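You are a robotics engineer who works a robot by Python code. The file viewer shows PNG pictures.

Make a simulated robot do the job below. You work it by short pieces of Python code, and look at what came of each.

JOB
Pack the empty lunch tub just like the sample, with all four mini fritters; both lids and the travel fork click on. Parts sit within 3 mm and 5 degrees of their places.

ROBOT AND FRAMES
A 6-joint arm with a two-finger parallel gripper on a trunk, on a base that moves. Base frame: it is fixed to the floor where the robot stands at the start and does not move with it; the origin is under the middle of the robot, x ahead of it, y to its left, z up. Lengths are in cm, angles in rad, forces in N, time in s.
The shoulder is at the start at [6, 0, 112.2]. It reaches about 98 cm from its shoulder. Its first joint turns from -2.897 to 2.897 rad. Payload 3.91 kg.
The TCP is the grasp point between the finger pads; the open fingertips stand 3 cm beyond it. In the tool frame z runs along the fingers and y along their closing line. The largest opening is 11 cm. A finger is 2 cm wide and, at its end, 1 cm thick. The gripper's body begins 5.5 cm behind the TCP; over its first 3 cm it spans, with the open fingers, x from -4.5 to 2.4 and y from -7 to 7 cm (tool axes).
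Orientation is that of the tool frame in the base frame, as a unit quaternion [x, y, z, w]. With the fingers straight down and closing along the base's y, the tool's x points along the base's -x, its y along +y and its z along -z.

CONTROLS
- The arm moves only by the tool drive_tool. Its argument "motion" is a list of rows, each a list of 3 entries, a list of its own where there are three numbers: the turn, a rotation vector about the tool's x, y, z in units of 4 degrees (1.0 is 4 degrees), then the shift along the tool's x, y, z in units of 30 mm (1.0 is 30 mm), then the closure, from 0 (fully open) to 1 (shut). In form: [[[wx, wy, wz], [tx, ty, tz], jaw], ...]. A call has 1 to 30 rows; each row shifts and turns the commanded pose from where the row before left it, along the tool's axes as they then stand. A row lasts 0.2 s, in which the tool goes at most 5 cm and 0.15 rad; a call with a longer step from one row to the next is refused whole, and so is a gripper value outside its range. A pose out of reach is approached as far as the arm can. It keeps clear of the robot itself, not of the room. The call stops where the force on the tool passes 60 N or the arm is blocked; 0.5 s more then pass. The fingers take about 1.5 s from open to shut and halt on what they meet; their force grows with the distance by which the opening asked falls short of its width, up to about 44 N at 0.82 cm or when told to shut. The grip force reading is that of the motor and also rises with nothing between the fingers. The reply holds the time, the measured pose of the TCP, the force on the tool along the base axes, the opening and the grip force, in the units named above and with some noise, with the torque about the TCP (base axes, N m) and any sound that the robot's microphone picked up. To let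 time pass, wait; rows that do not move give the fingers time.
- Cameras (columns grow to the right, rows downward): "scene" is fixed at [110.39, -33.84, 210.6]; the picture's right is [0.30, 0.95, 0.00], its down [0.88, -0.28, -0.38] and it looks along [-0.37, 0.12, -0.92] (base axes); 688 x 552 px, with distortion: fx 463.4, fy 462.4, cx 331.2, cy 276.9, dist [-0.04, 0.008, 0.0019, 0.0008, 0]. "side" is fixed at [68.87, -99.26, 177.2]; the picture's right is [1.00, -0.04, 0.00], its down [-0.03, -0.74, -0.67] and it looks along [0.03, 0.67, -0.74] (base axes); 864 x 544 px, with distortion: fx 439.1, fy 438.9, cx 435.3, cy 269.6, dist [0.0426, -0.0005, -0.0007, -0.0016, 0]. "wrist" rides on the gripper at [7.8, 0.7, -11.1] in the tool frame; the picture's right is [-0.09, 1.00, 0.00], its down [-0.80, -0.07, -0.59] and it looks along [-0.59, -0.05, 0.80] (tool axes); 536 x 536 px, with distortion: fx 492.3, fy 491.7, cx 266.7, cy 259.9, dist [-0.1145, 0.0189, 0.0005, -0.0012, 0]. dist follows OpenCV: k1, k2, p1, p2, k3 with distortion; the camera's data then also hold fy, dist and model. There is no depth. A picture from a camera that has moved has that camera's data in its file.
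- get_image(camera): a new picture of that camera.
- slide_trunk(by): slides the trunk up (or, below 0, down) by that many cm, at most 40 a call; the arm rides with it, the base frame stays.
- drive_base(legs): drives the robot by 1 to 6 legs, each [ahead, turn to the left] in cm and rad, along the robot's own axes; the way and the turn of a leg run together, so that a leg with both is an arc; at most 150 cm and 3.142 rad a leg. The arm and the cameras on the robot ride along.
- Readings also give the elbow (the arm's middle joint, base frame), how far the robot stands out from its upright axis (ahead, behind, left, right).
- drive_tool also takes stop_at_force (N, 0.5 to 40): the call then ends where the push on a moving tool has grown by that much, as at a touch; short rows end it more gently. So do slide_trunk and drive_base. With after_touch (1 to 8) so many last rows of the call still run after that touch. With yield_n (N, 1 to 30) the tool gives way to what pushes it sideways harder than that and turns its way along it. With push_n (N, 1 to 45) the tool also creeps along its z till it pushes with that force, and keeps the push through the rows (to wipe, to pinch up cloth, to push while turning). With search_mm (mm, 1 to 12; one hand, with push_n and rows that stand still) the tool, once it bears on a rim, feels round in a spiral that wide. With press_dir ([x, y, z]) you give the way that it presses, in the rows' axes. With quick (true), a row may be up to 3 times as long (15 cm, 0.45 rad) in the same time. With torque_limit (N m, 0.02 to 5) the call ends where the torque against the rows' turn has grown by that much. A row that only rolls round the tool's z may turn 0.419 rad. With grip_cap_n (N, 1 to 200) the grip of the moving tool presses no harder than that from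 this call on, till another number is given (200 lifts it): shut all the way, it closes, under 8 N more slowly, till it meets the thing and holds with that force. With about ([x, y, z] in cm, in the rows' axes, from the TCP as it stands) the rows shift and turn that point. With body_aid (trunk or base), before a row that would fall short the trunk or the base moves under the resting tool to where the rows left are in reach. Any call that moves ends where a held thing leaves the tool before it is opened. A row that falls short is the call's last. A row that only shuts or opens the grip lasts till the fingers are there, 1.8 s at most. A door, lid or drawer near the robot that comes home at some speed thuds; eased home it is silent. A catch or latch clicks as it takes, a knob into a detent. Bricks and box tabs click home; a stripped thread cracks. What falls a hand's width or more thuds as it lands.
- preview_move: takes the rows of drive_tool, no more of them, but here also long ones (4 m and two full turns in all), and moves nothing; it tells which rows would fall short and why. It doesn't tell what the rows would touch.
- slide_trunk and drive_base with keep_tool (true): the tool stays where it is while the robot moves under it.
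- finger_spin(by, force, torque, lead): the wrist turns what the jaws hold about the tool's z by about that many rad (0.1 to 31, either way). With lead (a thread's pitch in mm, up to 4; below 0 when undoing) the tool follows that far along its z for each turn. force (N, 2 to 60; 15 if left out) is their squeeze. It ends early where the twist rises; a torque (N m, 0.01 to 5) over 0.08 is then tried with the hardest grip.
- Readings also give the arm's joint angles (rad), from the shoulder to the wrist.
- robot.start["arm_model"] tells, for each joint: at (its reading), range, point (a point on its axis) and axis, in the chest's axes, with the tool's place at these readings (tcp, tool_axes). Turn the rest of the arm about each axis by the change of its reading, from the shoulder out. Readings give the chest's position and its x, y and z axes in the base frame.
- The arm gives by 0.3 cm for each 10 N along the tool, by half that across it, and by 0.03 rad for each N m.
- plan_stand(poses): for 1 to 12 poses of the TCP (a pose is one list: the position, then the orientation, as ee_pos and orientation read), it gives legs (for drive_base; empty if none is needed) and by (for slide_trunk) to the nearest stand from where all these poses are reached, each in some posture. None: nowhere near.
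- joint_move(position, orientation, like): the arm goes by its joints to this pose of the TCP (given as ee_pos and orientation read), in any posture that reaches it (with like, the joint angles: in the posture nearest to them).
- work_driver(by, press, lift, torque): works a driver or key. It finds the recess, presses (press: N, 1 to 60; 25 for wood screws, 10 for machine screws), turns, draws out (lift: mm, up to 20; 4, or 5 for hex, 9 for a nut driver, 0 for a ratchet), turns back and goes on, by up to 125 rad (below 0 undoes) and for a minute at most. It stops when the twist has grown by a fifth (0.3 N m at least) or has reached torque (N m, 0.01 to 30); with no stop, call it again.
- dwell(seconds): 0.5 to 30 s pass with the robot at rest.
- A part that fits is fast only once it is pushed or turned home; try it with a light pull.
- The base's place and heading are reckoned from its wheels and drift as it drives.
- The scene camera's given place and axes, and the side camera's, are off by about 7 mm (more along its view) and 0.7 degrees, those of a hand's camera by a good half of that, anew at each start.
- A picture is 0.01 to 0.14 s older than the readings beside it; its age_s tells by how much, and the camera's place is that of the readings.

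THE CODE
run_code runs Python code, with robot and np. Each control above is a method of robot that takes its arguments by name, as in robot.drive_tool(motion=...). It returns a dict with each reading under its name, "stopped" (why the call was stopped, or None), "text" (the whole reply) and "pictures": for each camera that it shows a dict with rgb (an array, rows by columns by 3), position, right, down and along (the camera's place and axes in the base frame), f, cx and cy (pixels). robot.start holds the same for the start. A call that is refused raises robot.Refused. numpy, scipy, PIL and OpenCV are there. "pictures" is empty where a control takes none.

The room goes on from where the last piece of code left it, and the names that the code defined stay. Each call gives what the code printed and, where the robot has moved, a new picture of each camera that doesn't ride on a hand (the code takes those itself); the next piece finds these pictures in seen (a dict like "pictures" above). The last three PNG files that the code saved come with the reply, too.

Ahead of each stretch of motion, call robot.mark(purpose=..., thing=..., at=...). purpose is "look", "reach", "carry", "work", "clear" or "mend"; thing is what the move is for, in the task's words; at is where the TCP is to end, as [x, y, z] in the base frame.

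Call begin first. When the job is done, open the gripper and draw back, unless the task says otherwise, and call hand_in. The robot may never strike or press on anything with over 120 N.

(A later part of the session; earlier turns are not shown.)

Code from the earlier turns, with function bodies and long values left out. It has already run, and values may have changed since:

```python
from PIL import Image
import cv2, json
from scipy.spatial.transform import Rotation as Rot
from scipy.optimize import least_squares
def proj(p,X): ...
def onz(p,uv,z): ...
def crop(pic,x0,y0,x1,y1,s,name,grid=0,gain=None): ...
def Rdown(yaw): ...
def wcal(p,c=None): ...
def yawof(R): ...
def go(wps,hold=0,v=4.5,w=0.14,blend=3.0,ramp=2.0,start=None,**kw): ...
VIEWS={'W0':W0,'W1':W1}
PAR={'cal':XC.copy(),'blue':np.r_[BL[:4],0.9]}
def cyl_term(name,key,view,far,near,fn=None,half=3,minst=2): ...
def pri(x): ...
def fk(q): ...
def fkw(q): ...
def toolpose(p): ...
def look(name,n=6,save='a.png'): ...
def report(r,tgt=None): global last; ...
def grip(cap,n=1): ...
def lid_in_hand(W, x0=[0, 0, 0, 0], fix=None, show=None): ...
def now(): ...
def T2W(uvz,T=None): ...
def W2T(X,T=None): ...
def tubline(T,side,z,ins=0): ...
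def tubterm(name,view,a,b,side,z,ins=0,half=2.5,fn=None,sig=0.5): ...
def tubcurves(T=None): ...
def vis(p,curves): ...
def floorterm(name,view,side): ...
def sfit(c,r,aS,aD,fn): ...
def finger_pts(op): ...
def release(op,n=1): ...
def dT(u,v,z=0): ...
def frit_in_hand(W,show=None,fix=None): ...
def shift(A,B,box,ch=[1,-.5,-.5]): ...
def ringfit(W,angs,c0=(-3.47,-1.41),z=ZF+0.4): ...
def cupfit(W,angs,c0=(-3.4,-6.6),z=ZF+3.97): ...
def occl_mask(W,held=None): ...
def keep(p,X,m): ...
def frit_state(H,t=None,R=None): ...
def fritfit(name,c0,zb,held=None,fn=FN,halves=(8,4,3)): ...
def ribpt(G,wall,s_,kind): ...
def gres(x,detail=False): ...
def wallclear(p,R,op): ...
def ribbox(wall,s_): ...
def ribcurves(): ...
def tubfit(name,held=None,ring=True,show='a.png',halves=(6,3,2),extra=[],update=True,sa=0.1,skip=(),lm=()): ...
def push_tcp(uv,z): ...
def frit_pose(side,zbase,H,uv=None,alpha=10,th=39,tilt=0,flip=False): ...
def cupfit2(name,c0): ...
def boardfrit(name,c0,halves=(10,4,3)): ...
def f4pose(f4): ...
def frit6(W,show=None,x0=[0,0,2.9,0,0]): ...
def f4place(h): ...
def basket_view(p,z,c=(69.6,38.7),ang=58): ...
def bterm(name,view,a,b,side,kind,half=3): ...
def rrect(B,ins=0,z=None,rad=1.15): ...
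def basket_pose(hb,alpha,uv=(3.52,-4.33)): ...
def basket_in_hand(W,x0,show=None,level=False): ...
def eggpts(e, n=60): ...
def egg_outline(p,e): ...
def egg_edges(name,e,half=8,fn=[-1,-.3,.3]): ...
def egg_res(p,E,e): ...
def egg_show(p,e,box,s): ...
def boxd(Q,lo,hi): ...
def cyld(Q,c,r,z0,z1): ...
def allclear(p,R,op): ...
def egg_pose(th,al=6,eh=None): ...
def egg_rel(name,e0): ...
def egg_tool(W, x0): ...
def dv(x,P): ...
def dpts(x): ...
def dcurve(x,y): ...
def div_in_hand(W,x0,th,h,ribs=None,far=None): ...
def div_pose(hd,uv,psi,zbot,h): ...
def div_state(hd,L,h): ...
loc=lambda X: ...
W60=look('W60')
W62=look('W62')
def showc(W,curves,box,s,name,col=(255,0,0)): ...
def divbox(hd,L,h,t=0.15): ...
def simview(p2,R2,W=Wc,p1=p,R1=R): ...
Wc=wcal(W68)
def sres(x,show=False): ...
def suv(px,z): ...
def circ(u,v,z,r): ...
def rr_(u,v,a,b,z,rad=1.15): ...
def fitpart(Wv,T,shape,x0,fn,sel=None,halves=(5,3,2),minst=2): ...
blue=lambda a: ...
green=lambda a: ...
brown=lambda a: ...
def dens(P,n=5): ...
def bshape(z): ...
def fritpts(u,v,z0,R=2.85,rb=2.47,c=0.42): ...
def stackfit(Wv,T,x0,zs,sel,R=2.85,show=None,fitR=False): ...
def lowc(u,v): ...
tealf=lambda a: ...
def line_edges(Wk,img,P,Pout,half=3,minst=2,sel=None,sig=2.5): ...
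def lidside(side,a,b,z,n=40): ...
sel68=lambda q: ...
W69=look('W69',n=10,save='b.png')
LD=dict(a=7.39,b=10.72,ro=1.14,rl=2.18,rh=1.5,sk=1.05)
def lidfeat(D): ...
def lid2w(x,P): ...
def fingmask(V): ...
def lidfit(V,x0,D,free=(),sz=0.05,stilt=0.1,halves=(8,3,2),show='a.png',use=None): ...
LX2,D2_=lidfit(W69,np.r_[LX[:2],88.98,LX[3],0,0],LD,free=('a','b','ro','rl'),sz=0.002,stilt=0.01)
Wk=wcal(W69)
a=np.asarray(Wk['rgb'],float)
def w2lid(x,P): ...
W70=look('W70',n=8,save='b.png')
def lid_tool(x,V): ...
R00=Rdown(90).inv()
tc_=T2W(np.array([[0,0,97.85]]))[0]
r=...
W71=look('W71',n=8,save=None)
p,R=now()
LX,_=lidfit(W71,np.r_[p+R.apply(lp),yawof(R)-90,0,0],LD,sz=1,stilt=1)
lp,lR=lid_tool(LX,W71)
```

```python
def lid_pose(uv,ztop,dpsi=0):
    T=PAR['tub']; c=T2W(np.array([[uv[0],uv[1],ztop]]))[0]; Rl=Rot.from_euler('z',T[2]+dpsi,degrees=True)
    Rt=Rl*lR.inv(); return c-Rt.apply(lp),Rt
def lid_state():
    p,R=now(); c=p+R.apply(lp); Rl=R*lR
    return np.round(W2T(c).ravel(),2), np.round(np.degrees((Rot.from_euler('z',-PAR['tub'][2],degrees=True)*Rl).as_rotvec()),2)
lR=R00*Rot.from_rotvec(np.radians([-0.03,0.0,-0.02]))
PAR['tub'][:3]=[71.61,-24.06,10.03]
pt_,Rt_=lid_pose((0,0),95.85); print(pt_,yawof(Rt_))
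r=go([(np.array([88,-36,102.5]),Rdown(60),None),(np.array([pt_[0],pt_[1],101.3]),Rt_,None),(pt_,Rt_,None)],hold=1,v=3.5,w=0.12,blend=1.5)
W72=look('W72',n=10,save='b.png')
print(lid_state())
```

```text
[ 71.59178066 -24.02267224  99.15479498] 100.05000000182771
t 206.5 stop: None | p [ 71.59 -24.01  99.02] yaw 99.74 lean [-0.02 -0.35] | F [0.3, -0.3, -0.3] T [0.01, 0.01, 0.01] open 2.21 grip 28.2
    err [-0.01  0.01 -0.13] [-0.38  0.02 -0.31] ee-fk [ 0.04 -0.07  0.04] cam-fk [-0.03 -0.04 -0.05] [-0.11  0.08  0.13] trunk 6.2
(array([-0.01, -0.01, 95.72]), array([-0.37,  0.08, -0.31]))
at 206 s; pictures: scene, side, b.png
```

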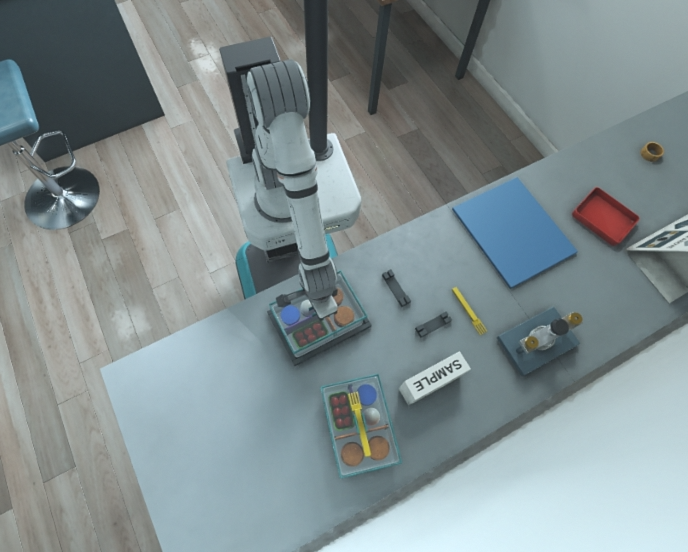

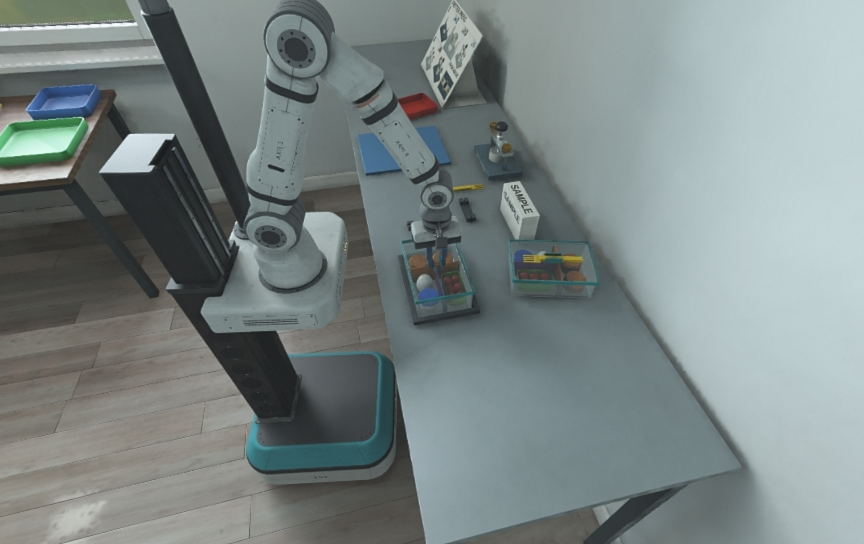

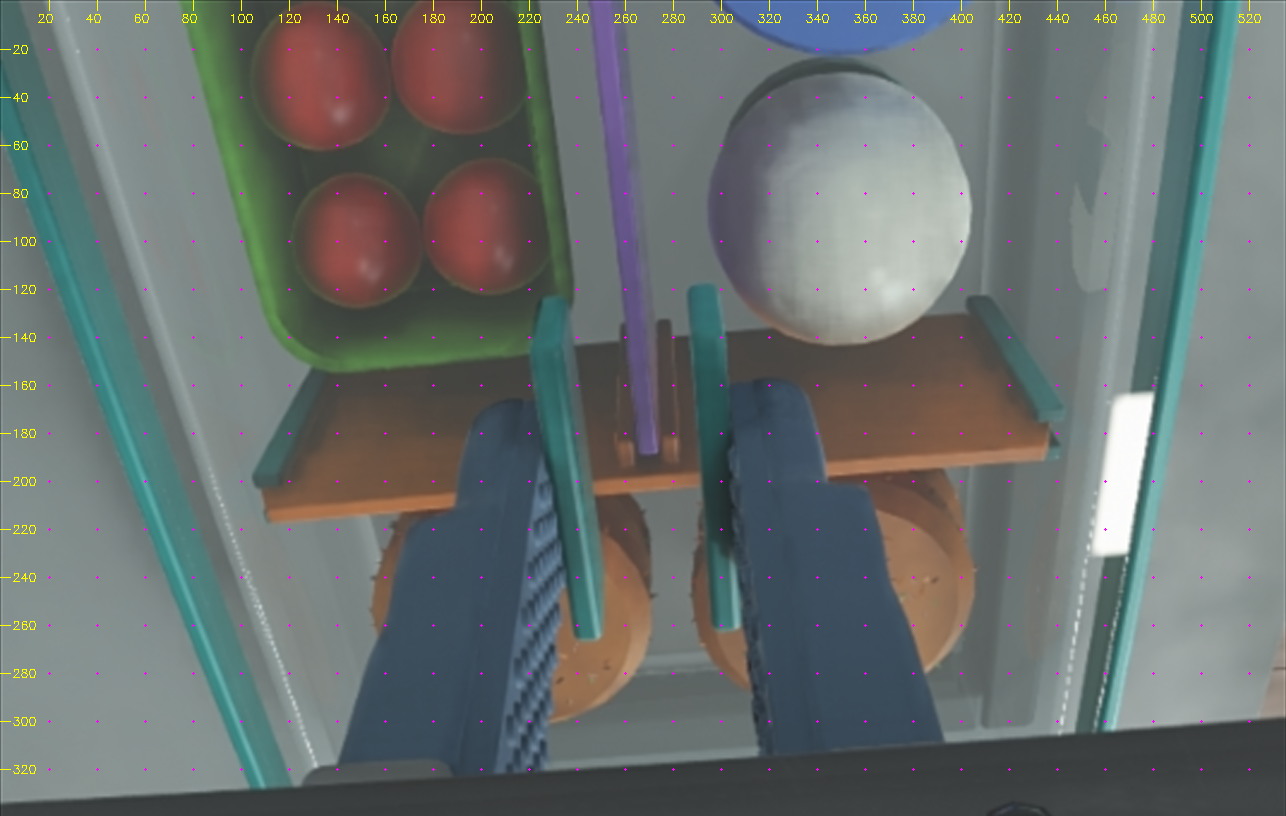

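```python
p,R=now()
LXh,_=lidfit(W72,np.r_[p+R.apply(lp),yawof(R)-90,-0.37,0.08],LD,sz=1,stilt=1,show=None,halves=(3,2))
l2,lR2=lid_tool(LXh,W72); print(np.round(l2,2),np.round(np.degrees((R00.inv()*lR2).as_rotvec()),2))
tubfit('W72',None,ring=False,sa=0.5,halves=(4,2,2))
print(lid_state())
Wk=wcal(W72)
a=showc(Wk,[],(95,180,145,230),12,None); b=showc(Wk,[],(410,155,460,205),12,None)
Image.fromarray(np.hstack([a,b])).save('b.png')
```

```text
lid [ 71.61 -24.08  95.72   9.77  -0.32   0.35] {'+u': (20, 0.1), '-u': (21, 0.1), 'ro-1': (1, -0.9), 'rf-1': (3, -1.8), 'rn-1': (3, -0.5), 'ro1': (2, -0.1), 'rf1': (3, -1.8), 'rn1': (3, -0.7)}
[ 0.05 -0.01  3.3 ] [0.02 0.26 0.04]
tub [ 71.59 -24.06  10.01] d [-0.02 -0.   -0.02] {'+u': (34, 0.1), '-u': (23, -0.0)} 0
(array([ 0.01, -0.01, 95.72]), array([-0.37,  0.08, -0.3 ]))
at 206 s; pictures: a.png, b.png
```

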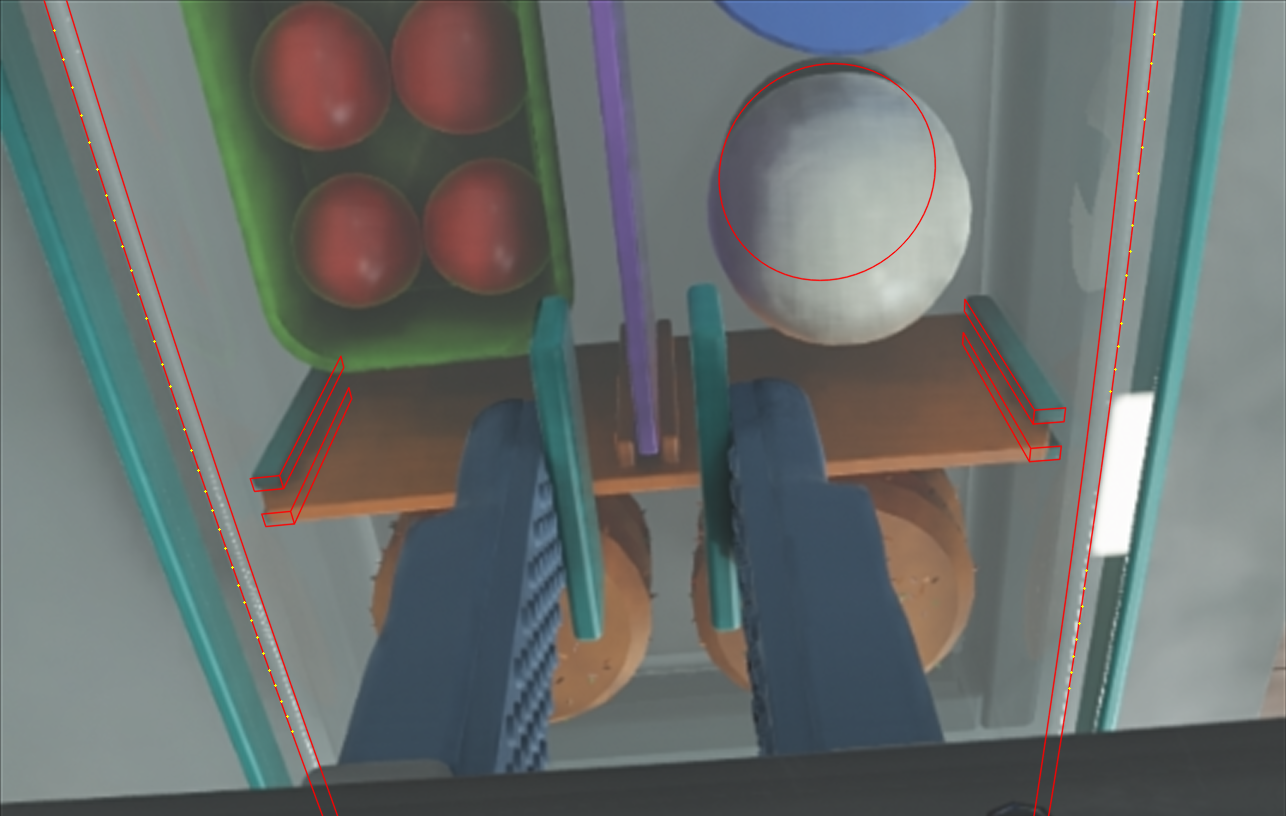

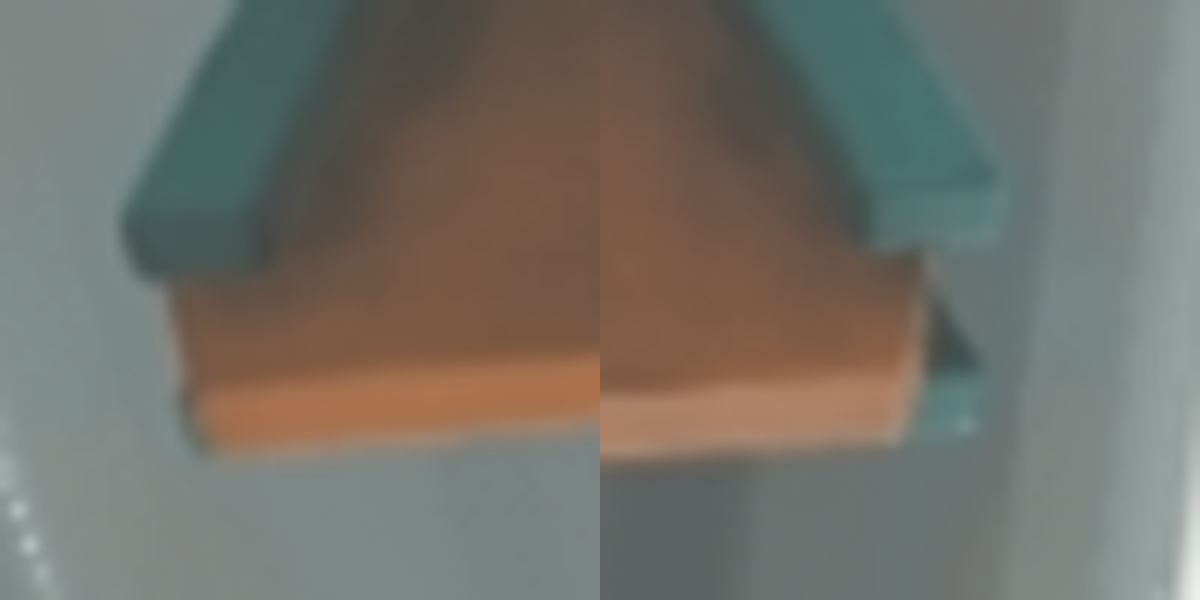

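```python
pa,Ra=lid_pose((0,-0.02),95.5); pb,Rb=lid_pose((0,-0.02),94.2)
r=go([(pa,Ra,None),(pb,Rb,None)],v=0.15,blend=0.1,stop_at_force=4)
print([l for l in r['text'].split('\n') if 'heard' in l or 'sound' in l])
print(lid_state())
W73=look('W73',n=8,save='b.png')
p,R=now()
LXh,_=lidfit(W73,np.r_[p+R.apply(lp),yawof(R)-90,0,0],LD,sz=1,stilt=1,show=None,halves=(4,2))
l2,lR2=lid_tool(LXh,W73); print(np.round(l2,2),np.round(np.degrees((R00.inv()*lR2).as_rotvec()),2))
tubfit('W73',None,ring=False,sa=0.5,halves=(2,2,2),update=False)
```

```text
t 209.0 stop: stopped in row 10: the force on the tool changed by as much as was asked; the commanded pose now lies on the row's line, as far along as the tool got | p [ 71.63 -24.05  98.09] yaw 100.24 lean [0.09 0.05] | F [0.3, 0.6, 0.7] T [-0.03, 0.04, -0.02] open 2.21 grip 28.0
    err [ 0.06 -0.01  0.59] [ 0.02 -0.09  0.21] ee-fk [ 0.06 -0.02  0.02] cam-fk [-0.07 -0.02  0.03] [-0.05  0.08  0.07] trunk 6.3
   >> stopped in row 10: the force on the tool changed by as much as was asked; the commanded pose now lies on the row's line, as far along as the tool got
[]
(array([ 0.06, -0.04, 94.79]), array([ 0.  , -0.1 ,  0.21]))
lid [ 71.65 -24.1   94.8   10.28   0.07   0.11] {'+u': (20, 0.1), '-u': (21, 0.1), 'ro-1': (2, -0.5), 'rf-1': (3, -1.8), 'rn-1': (3, -0.5), 'ro1': (2, -0.3), 'rf1': (3, -1.8), 'rn1': (3, -0.7)}
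[ 0.05 -0.01  3.3 ] [0.04 0.2  0.04]
tub [ 71.63 -24.06  10.15] d [0.04 0.01 0.14] {'+u': (32, 0.6), '-u': (23, -0.7)} 0
at 209 s; pictures: scene, side, b.png, a.png
```

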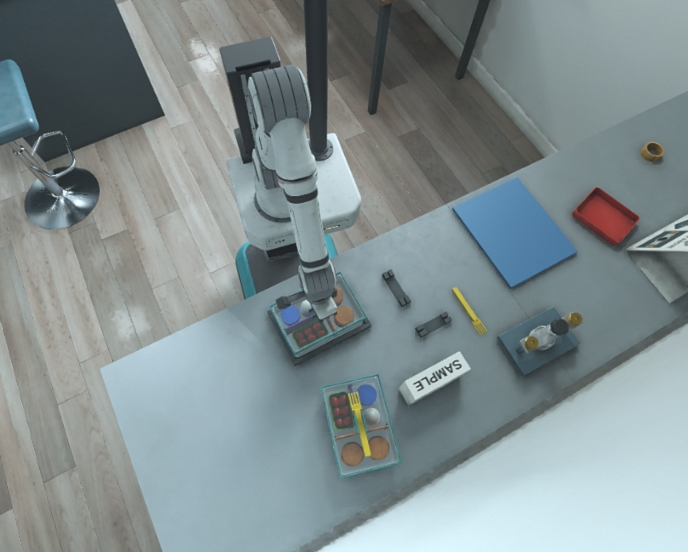

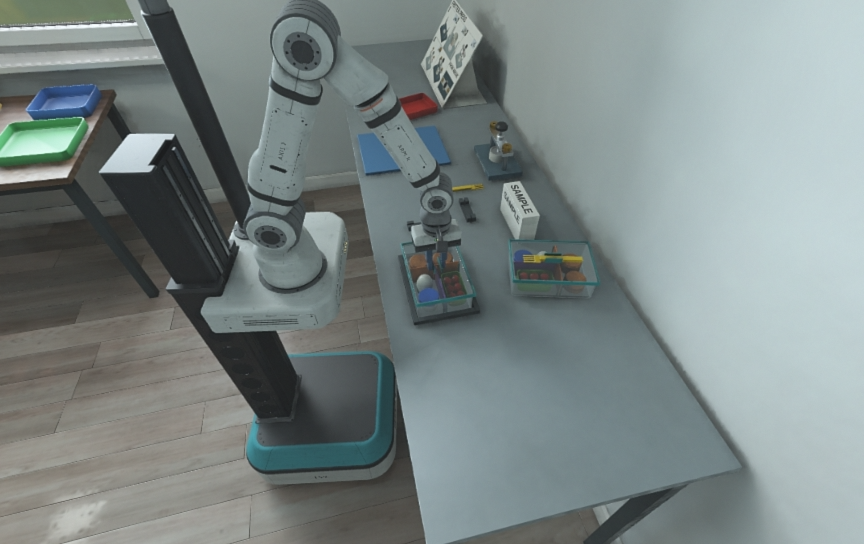

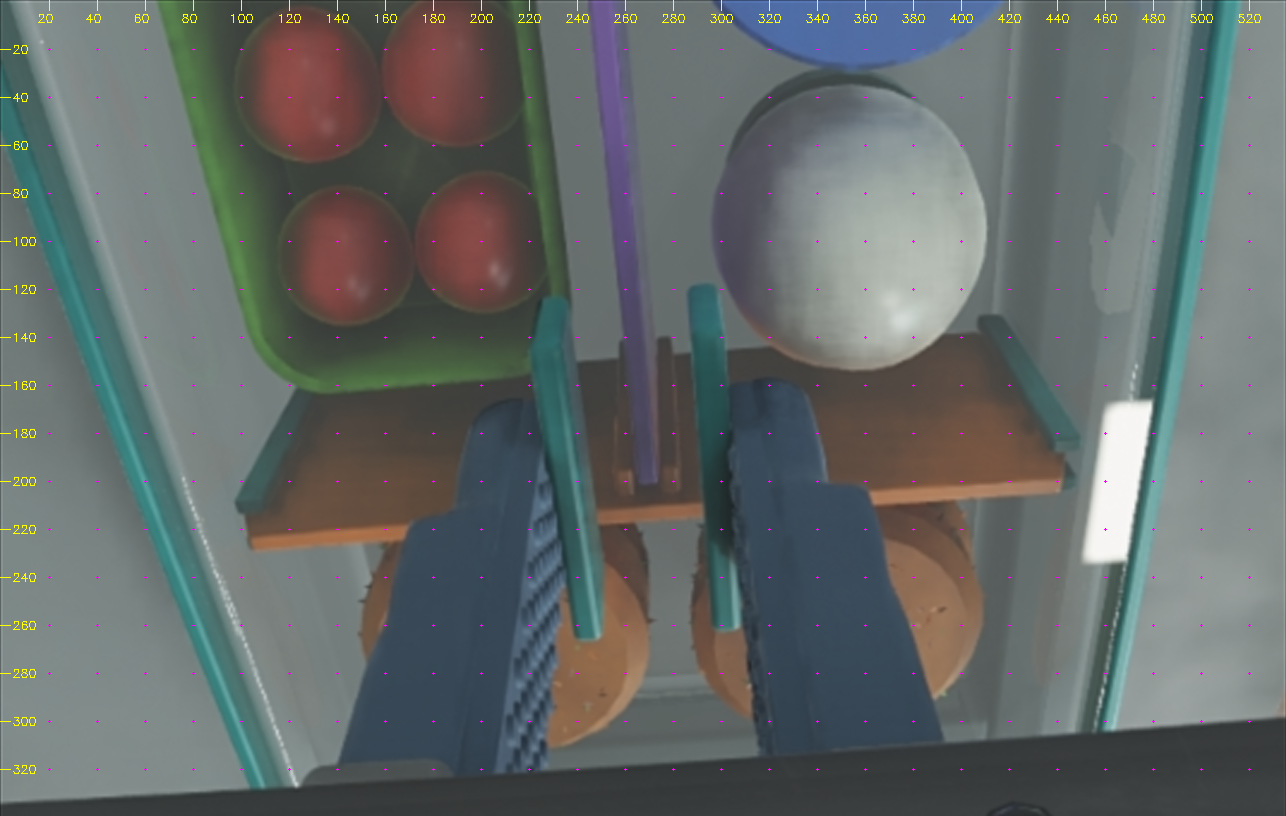

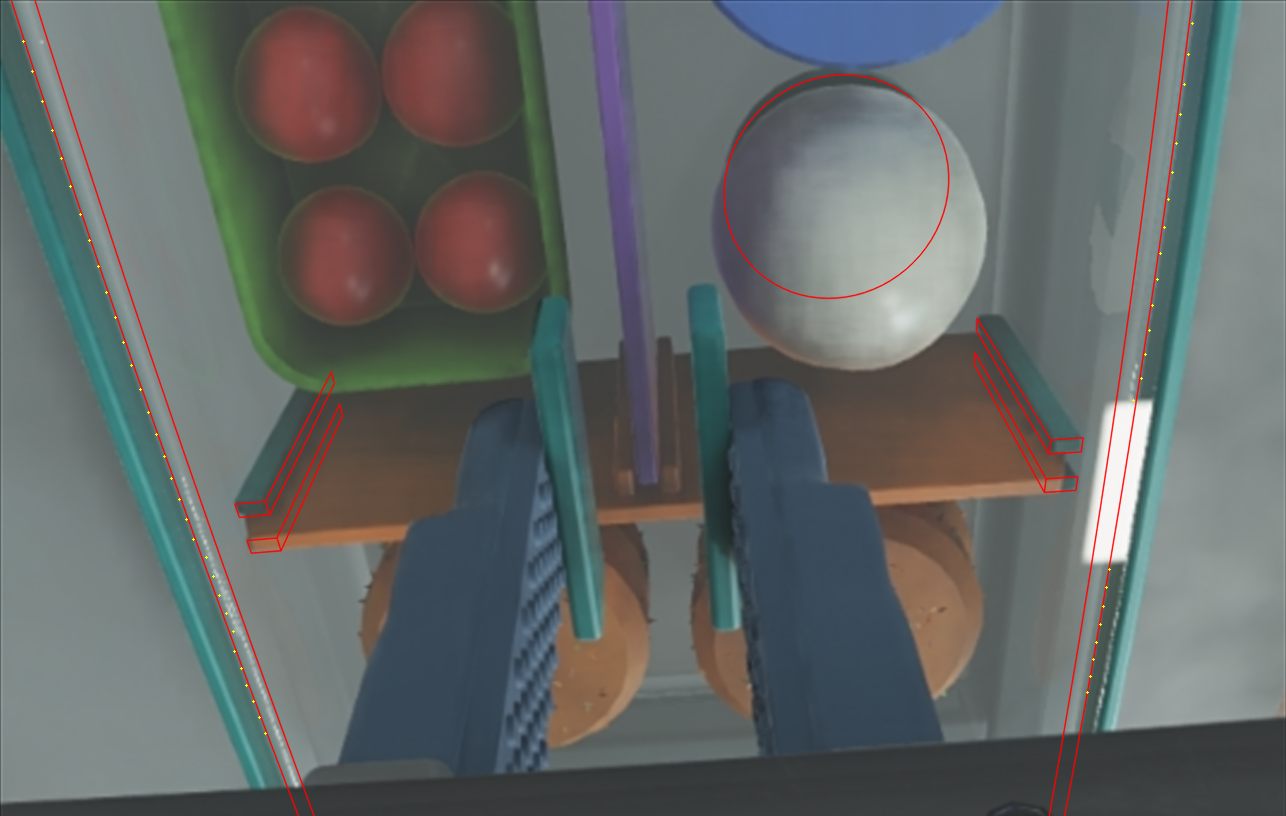

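```python
p,R=now()
robot.mark(purpose="work",thing="tub lid",at=[float(p[0]),float(p[1]),float(p[2]-0.35)])
r=go([(p+[-0.02,0,-1.6],R,None)],v=0.13,stop_at_force=32)
print(r['text'][:420]); print([l for l in r['text'].split('\n') if 'heard' in l or 'sound' in l])
print(lid_state())
W74=look('W74',n=8,save='b.png')
p,R=now()
LXh,_=lidfit(W74,np.r_[p+R.apply(lp),yawof(R)-90,0,0],LD,sz=1,stilt=1,show=None,halves=(5,2))
l2,lR2=lid_tool(LXh,W74); print(np.round(l2,2),np.round(np.degrees((R00.inv()*lR2).as_rotvec()),2))
```

```text
t 212.3 stop: stopped in row 14: the force on the tool changed by as much as was asked; the commanded pose now lies on the row's line, as far along as the tool got | p [ 71.69 -24.04  97.99] yaw 100.30 lean [0.2  0.07] | F [2.6, -0.1, 0.1] T [0.13, -0.06, 0.11] open 2.21 grip 27.9
    err [0.08 0.01 1.49] [ 0.03 -0.11  0.06] ee-fk [-0.02 -0.05 -0.01] cam-fk [0.   0.07 0.01] [ 0.02 -0.02 -0.03] trunk 6.2
   >> heard: snap
   >> stopped in row 14: the force on the tool changed by as much as was asked; the commanded pose now lies on the row's line, as far along as the tool got
clock: 212.3
ee_pos: [71.67, -24.09, 97.98]
orientation: [0.768, -0.641, 0.001, -0.001]
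ft_force: [2.6, -0.1, 0.1]
torque: [0.13, -0.06, 0.11]
opening: 2.21
grasp_force: 27.9
joint angles: [0.002, 0.291, 0.0, 2.365, 0.003, 0.482, -1.761]
elbow: [51.0, -23.95, 149.32]
joints allow a turn about the tool's z of: [4.712, -1.222]
trunk travel left (down, up): [-54.8, 6.2]
robot x, y, heading: [30.24, -24.22, -0.007]
stand
['heard: snap']
(array([ 0.13, -0.04, 94.68]), array([ 0.  , -0.21,  0.27]))
lid [ 71.72 -24.08  94.72  10.35   0.06   0.26] {'+u': (20, 0.1), '-u': (21, 0.1), 'ro-1': (1, -0.7), 'rf-1': (3, -1.6), 'rn-1': (3, -0.4), 'ro1': (2, -0.1), 'rf1': (3, -1.6), 'rn1': (3, -0.7)}
[ 0.05 -0.01  3.26] [0.02 0.47 0.05]
at 212 s; pictures: scene, side, b.png
```

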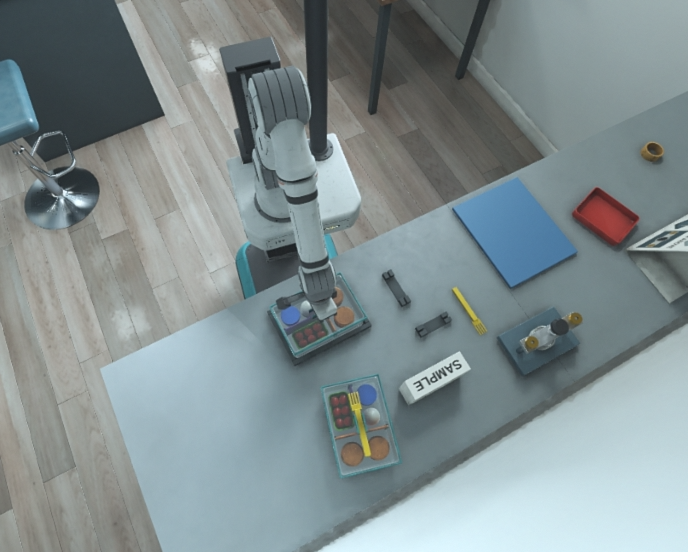

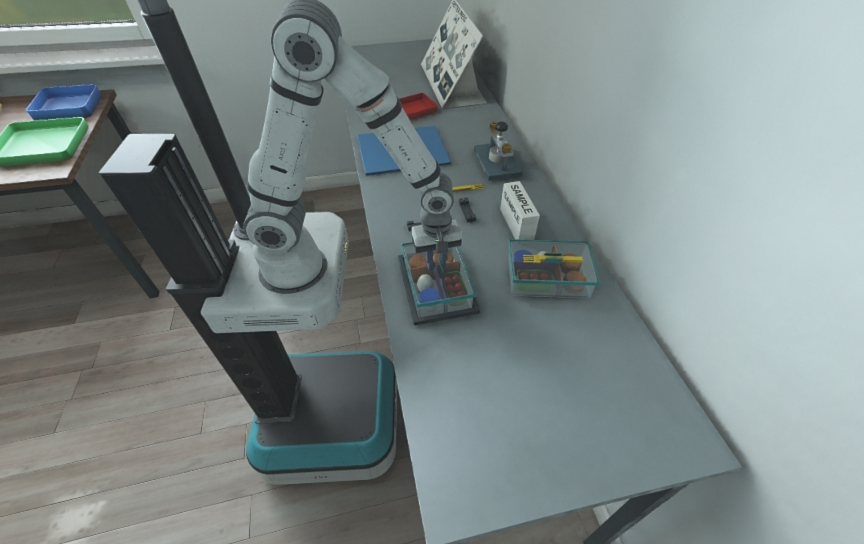

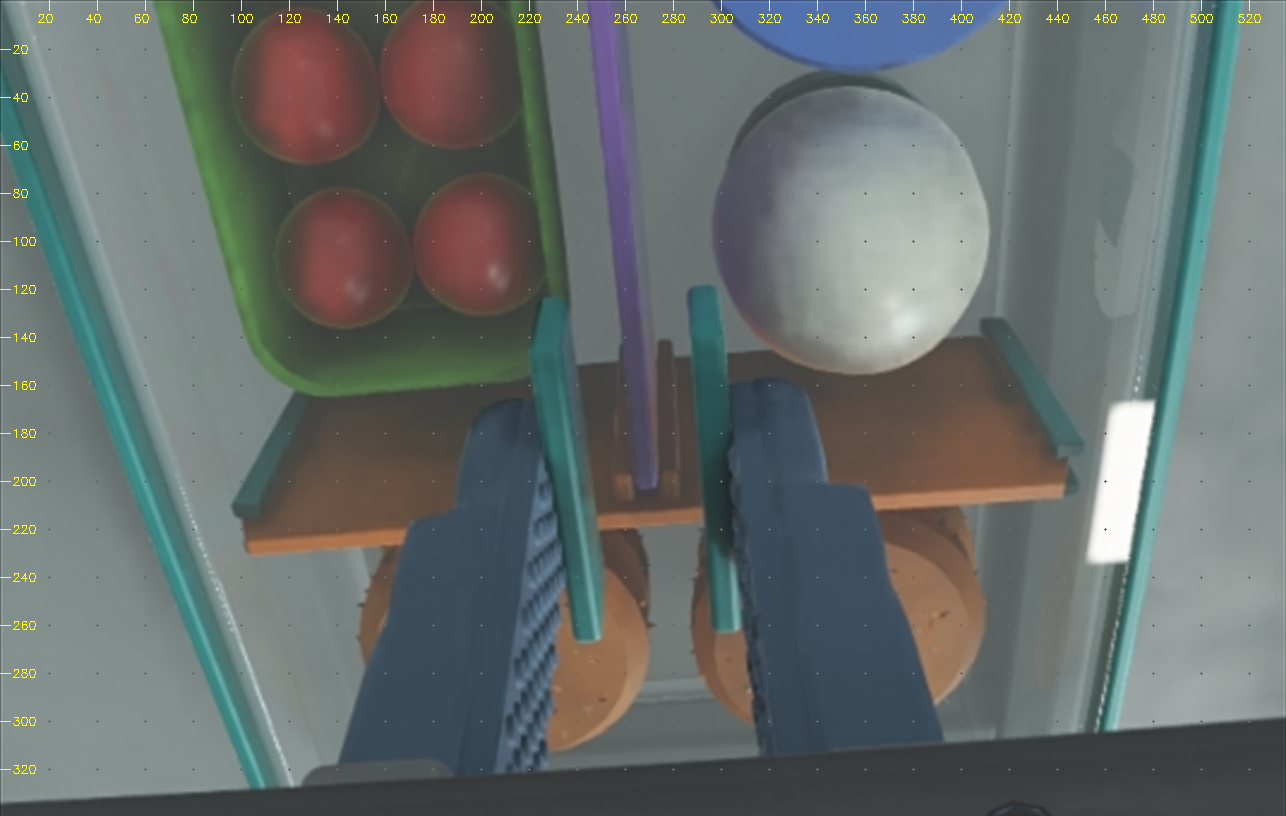

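```python
p,R=now(); p_snap=p.copy()
r=go([(p+[-0.03,0,0.45],R,None)],v=0.08,hold=2,stop_at_force=3)
print([l for l in r['text'].split('\n') if 'heard' in l or 'mean' in l])
print(lid_state())
W75=look('W75',n=8,save='b.png')
def flow(A,B,box):
    x0,y0,x1,y1=box; g=lambda V:np.asarray(V['rgb'],np.float32)[y0:y1,x0:x1]@np.array([1,0,-1],np.float32)
    M=np.eye(2,3,dtype=np.float32); _,M=cv2.findTransformECC(g(A),g(B),M,cv2.MOTION_TRANSLATION); return np.round(M[:,2],2)
print('divider shift in picture px',flow(W74,W75,(100,190,160,240)),flow(W74,W75,(400,175,445,215)))
```

```text
t 213.7 stop: stopped in row 4: the force on the tool changed by as much as was asked; the commanded pose now lies on the row's line, as far along as the tool got | p [ 71.53 -23.97  97.92] yaw 100.30 lean [0.2  0.07] | F [0.3, -0.4, -3.1] T [0.0, -0.08, -0.01] open 2.21 grip 28.8
    err [-0.13  0.07 -0.52] [-0.  0. -0.] ee-fk [ 0.05 -0.03 -0.04] cam-fk [ 0.05 -0.02 -0.06] [-0.12 -0.02  0.03] trunk 6.3
   >> stopped in row 4: the force on the tool changed by as much as was asked; the commanded pose now lies on the row's line, as far along as the tool got
[]
(array([-0.02,  0.06, 94.62]), array([ 0.  , -0.21,  0.27]))
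divider shift in picture px [-0.02 -0.01] [-0.04 -0.01]
at 214 s; pictures: scene, side, b.png
```

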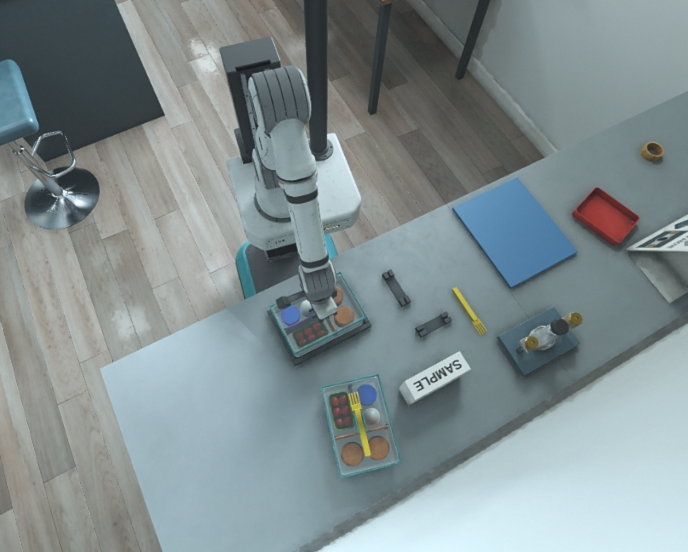

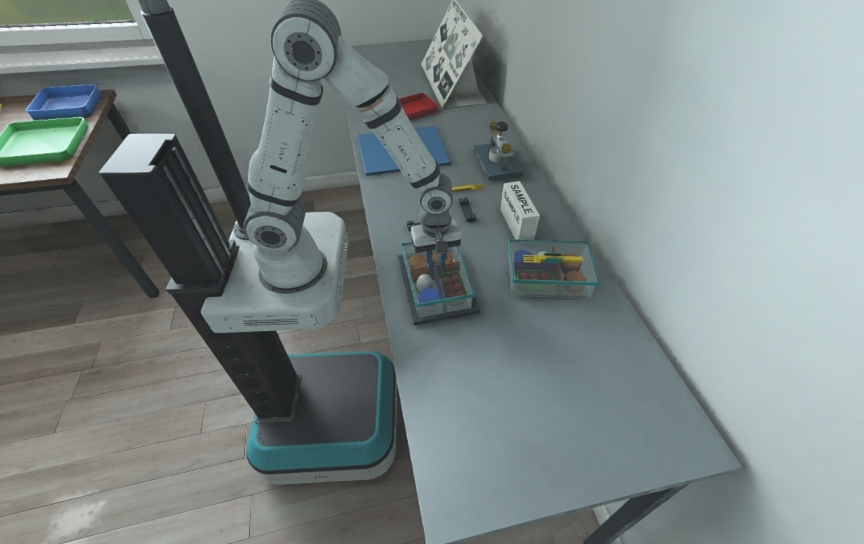

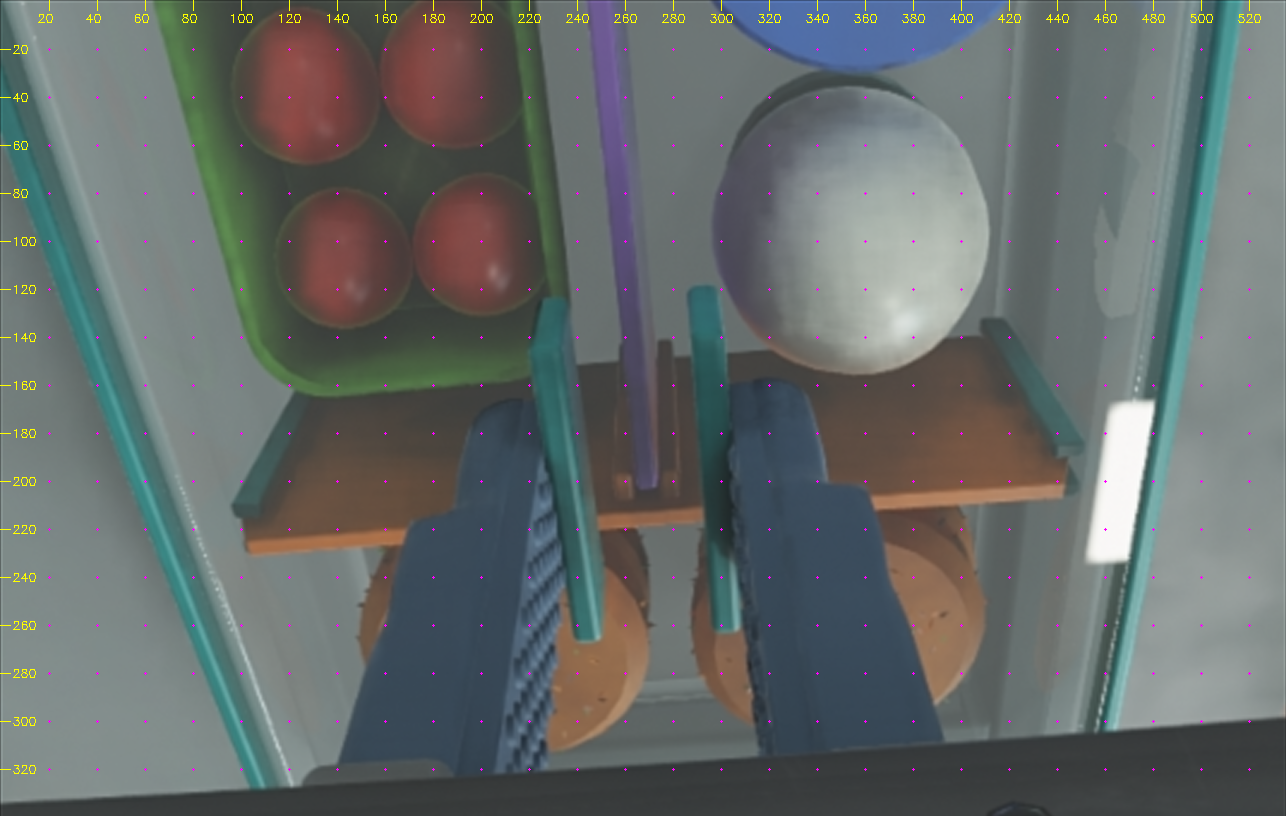

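```python
p,R=now()
robot.mark(purpose="clear",thing="tub lid",at=[float(p[0]),float(p[1]),102.0])
r=release(3.6)
a_=np.radians(10.6); fd=np.array([np.cos(a_),np.sin(a_),0]); fg=np.array([74.5,15.5,0])+4.05*fd
if r['opening']>3.2 and r['grasp_force']<5:
    robot.mark(purpose="reach",thing="travel fork",at=[float(fg[0]),float(fg[1]),91.3])
    p,R=now()
    r=go([(np.array([p[0],p[1],102.5]),R,3.6),(np.array([fg[0]-0.7,fg[1]-4,101.0]),Rdown(185),3.6),(np.array([fg[0],fg[1],95.5]),Rdown(190.6),3.2)],hold=1,blend=2.0)
W76=look('W76',n=8,save='b.png')
```

```text
t 214.2 stop: None | p [ 71.62 -23.97  97.93] yaw 100.30 lean [0.26 0.07] | F [0.2, -0.2, -0.2] T [-0.02, -0.02, 0.0] open 3.64 grip 0.1
     ee-fk [-0.01 -0.03 -0.04] cam-fk [-0.02 -0.02 -0.06] [-0.12  0.04  0.02] trunk 6.3
   >> mean force: [0.05, 0.05, -0.92]
t 217.9 stop: None | p [78.42 16.27 95.6 ] yaw -169.38 lean [-0.11 -0.01] | F [0.8, 0.8, -0.8] T [-0.01, -0.01, -0.04] open 3.25 grip 0.0
    err [-0.06  0.03  0.1 ] [-0.01  0.11  0.02] ee-fk [ 0.1  -0.11  0.04] cam-fk [-0.03  0.13 -0.18] [-0.04 -0.    0.06] trunk 6.3
at 218 s; pictures: scene, side, b.png
```

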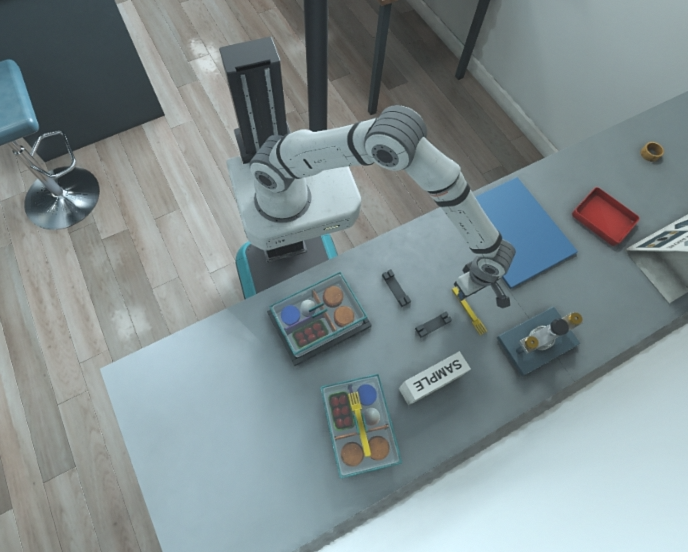

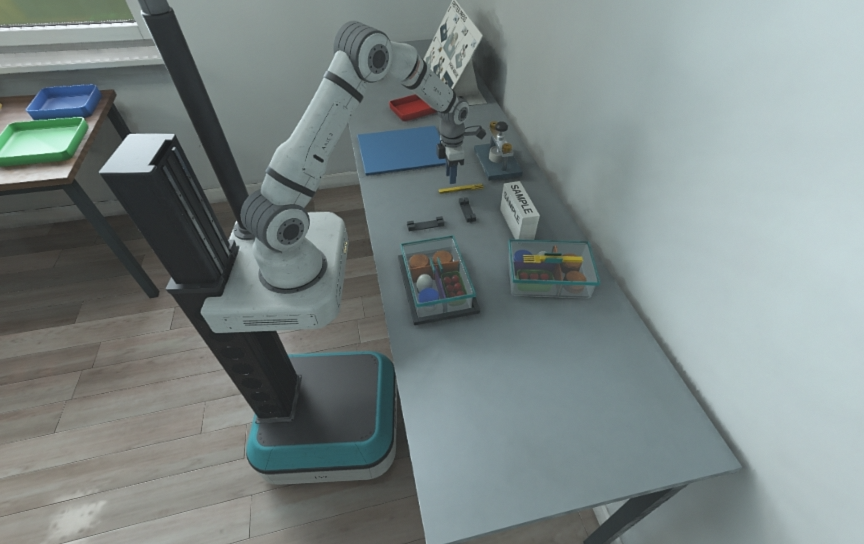

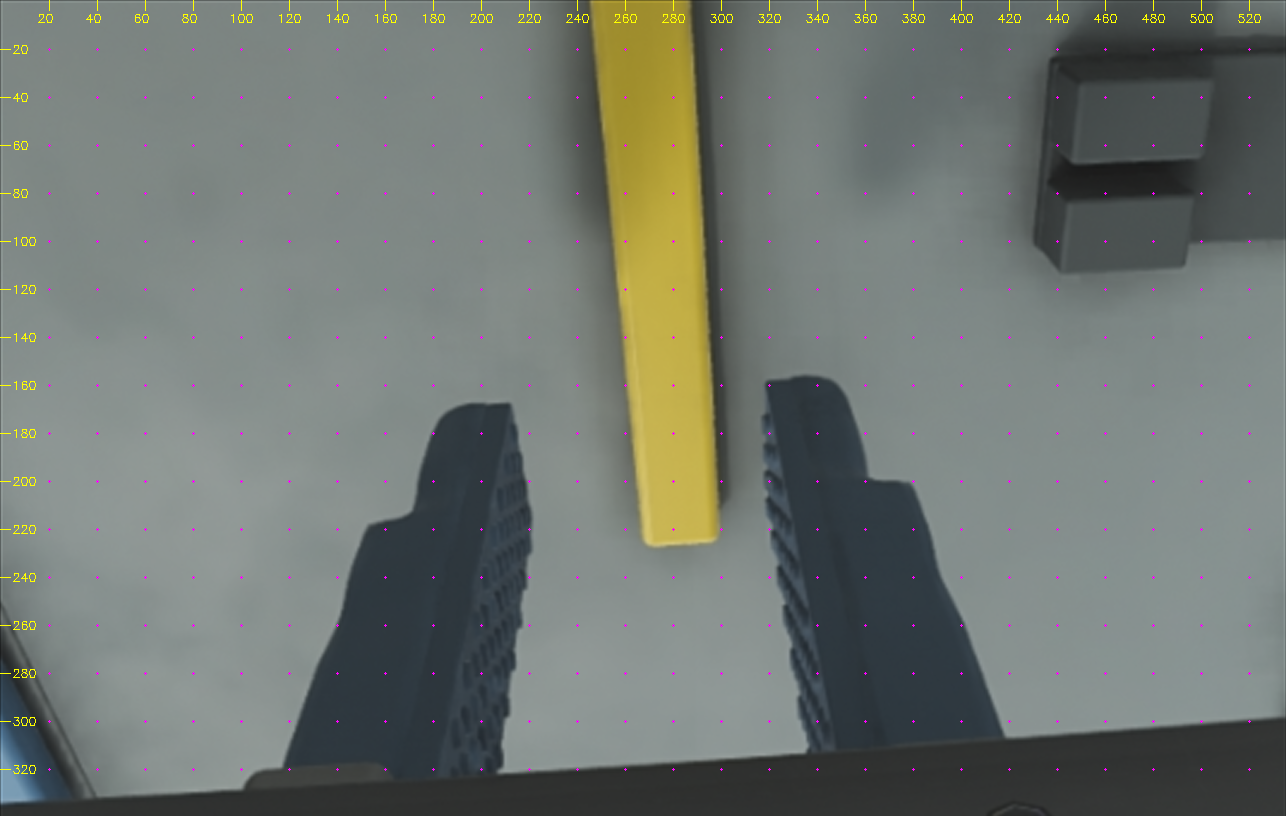

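```python
yel=lambda a:(a[...,0]+a[...,1])/2-a[...,2]
Wk=wcal(W76)
for z in(88.6,88.73,88.85):
    Q=np.array([onz(Wk,q,z).ravel() for q in [(245.7,5),(267,222),(287.7,5),(299.2,220),(283,226.7)]])
    print(z,np.round(Q[:,:2],2).tolist())
ims=[]
for k in('W60','W61','W62'):
    Wj=wcal(VIEWS[k]); q=proj(Wj,np.array([[74.5,15.5,88.7],[89.2,18.3,88.2]])); print(k,np.round(q).tolist())
crop(wcal(W60),50,150,536,340,2.8,'a.png',grid=20) if False else crop(wcal(W60),60,150,500,340,3,'a.png',grid=20)
crop(wcal(W62),60,150,500,340,3,'c.png',grid=20)
```

```text
88.6 [[83.31, 17.48], [74.64, 15.95], [83.44, 16.06], [74.87, 14.56], [74.46, 15.22]]
88.73 [[83.33, 17.48], [74.72, 15.95], [83.46, 16.06], [74.95, 14.58], [74.54, 15.24]]
88.85 [[83.34, 17.47], [74.8, 15.96], [83.48, 16.07], [75.03, 14.59], [74.62, 15.25]]
W60 [[420.0, 244.0], [220.0, 315.0]]
W61 [[400.0, 299.0], [143.0, 315.0]]
W62 [[400.0, 311.0], [138.0, 327.0]]
at 218 s; pictures: a.png, c.png
```

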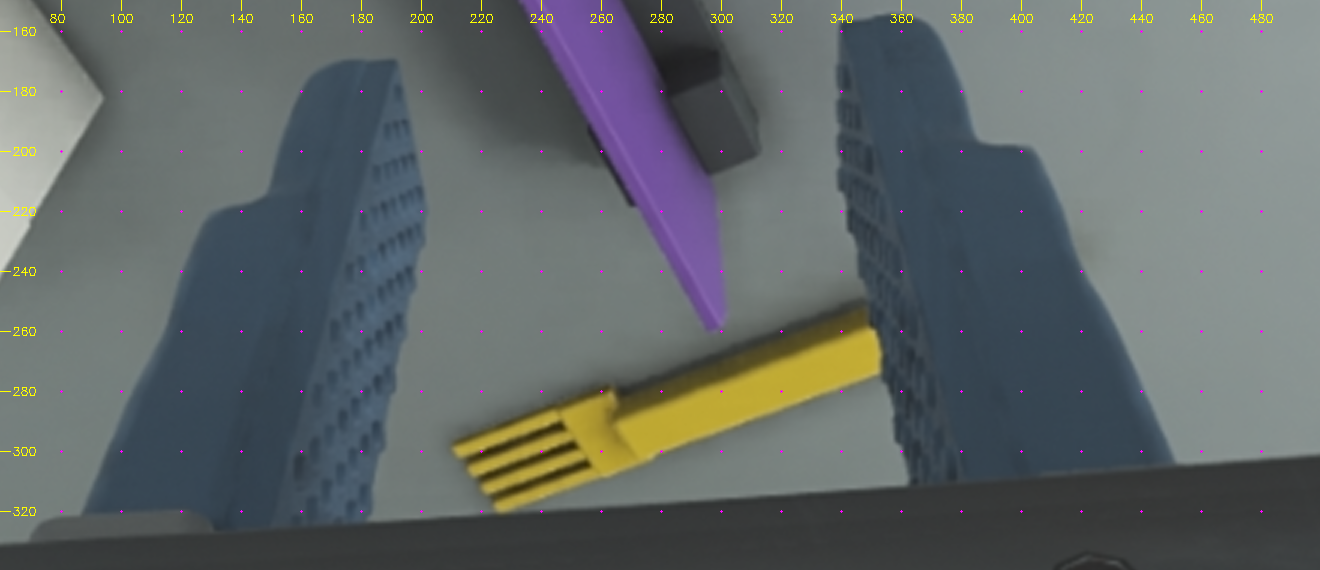

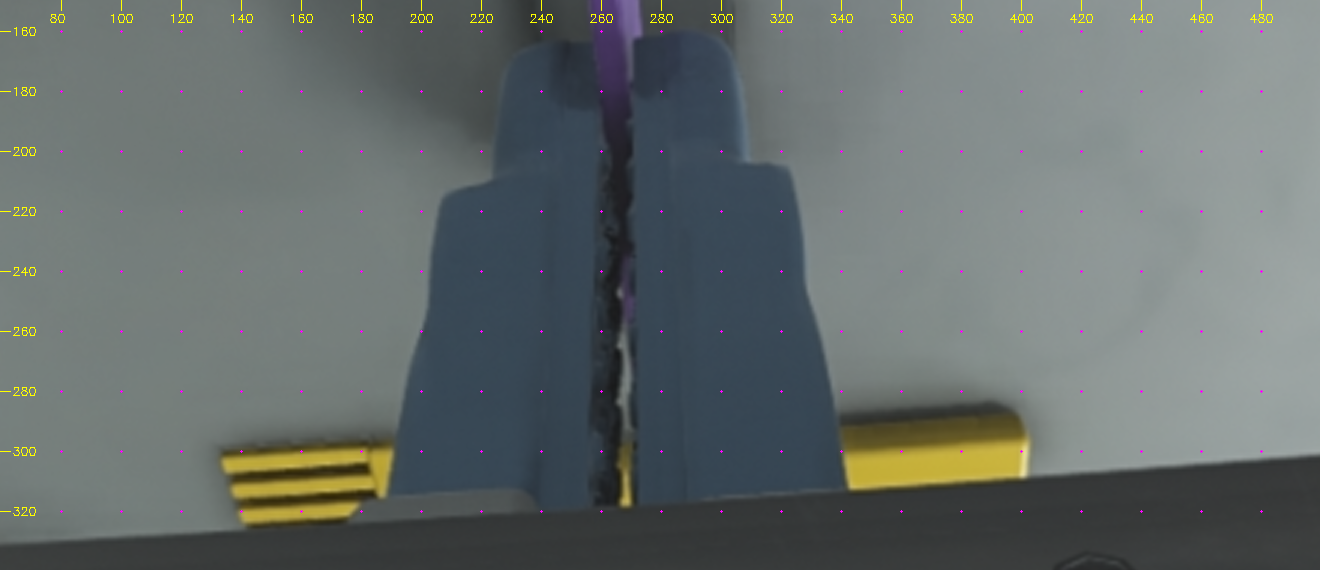

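```python
FD=dict(w=0.69,L=7.5,h=0.8)
def forkfeat(D):
    F={}; t=np.linspace(-3.2,7.2,53)
    for sg in(-1,1):
        P=np.c_[np.full(53,sg*D['w']),t,np.zeros(53)]; F['s%d'%sg]=(P,P+[sg*.3,0,0])
    P=np.c_[np.linspace(-.4,.4,7),np.full(7,D['L']),np.zeros(7)]; F['e']=(P,P+[0,.3,0]); return F
def forkfit(V,x0,D,sz=0.01,stilt=0.02,halves=(10,3,2),show='a.png',freew=True):
    Wk=wcal(V); img=yel(np.asarray(Wk['rgb'],float)); m=fingmask(Wk); sel=lambda q:not m[int(q[1]),int(q[0])]
    x=np.r_[x0,D['w']]; DD=lambda y:{**D,'w':y[6]}
    for half in halves:
        E={k:line_edges(Wk,img,lid2w(x,P),lid2w(x,Q),half,8,sel) for k,(P,Q) in forkfeat(DD(x)).items()}; E={k:e for k,e in E.items() if len(e[1])}
        def rs(y,d=False):
            F=forkfeat(DD(y)); o={k:((proj(Wk,lid2w(y,F[k][0]))[I]-e)*nq[I]).sum(1) for k,(e,I,nq) in E.items()}
            if d: return o
            return np.r_[np.concatenate(list(o.values())),(y[2]-x0[2])/sz*0.3,(y[4]-x0[4])/stilt*0.3,(y[5]-x0[5])*30,(y[:2]-x0[:2])*0.1,(y[6]-D['w'])*(1 if freew else 1000)]
        s=least_squares(rs,x,loss='soft_l1',f_scale=0.5); x=s.x
    print('fork',np.round(x,3),{k:(len(v),round(float(np.median(v)),1)) for k,v in rs(x,True).items()})
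    if show: showc(Wk,[lid2w(x,P) for k,(P,Q) in forkfeat(DD(x)).items()],(100,0,440,340),3,show)
    return x[:6],DD(x)
FXk,FD=forkfit(W76,np.r_[np.array([74.54,15.24])+7.5*np.array([np.cos(np.radians(10)),np.sin(np.radians(10))]),88.73,100,0,0],FD)
Wj=wcal(W62); Wi=wcal(W60)
for z in(88.6,88.73,88.85): print(z,[np.round(w2lid(FXk,onz(Wj,q,z)).ravel()[:2],2).tolist() for q in [(402.5,302),(370,299)]],[np.round(w2lid(FXk,onz(Wi,q,z)).ravel()[:2],2).tolist() for q in [(310,273),(314,287.3),(268.5,296.5)]])
print([np.round(w2lid(FXk,onz(Wj,q,z)).ravel()[:2],2).tolist() for q,z in [((370,288.3),87.93),((133.5,303),88.2),((139,321),88.2)]],np.round(w2lid(FXk,onz(Wi,(217.5,309),88.2)),2))
```

```text
fork [81.956 16.523 88.73  99.956  0.     0.     0.691] {'s-1': (44, 0.0), 's1': (44, -0.0), 'e': (7, 0.0)}
88.6 [[-0.29, 7.62], [-0.71, 5.82]] [[-0.59, 0.1], [0.69, -0.14], [0.08, -3.33]]
88.73 [[-0.41, 7.58], [-0.82, 5.79]] [[-0.68, 0.13], [0.59, -0.1], [-0.02, -3.28]]
88.85 [[-0.52, 7.55], [-0.93, 5.77]] [[-0.78, 0.16], [0.49, -0.07], [-0.11, -3.24]]
[[-0.89, 5.93], [-1.38, -7.18], [0.0, -7.23]] [[-0.13 -7.33 -0.53]]
at 218 s; pictures: a.png
```

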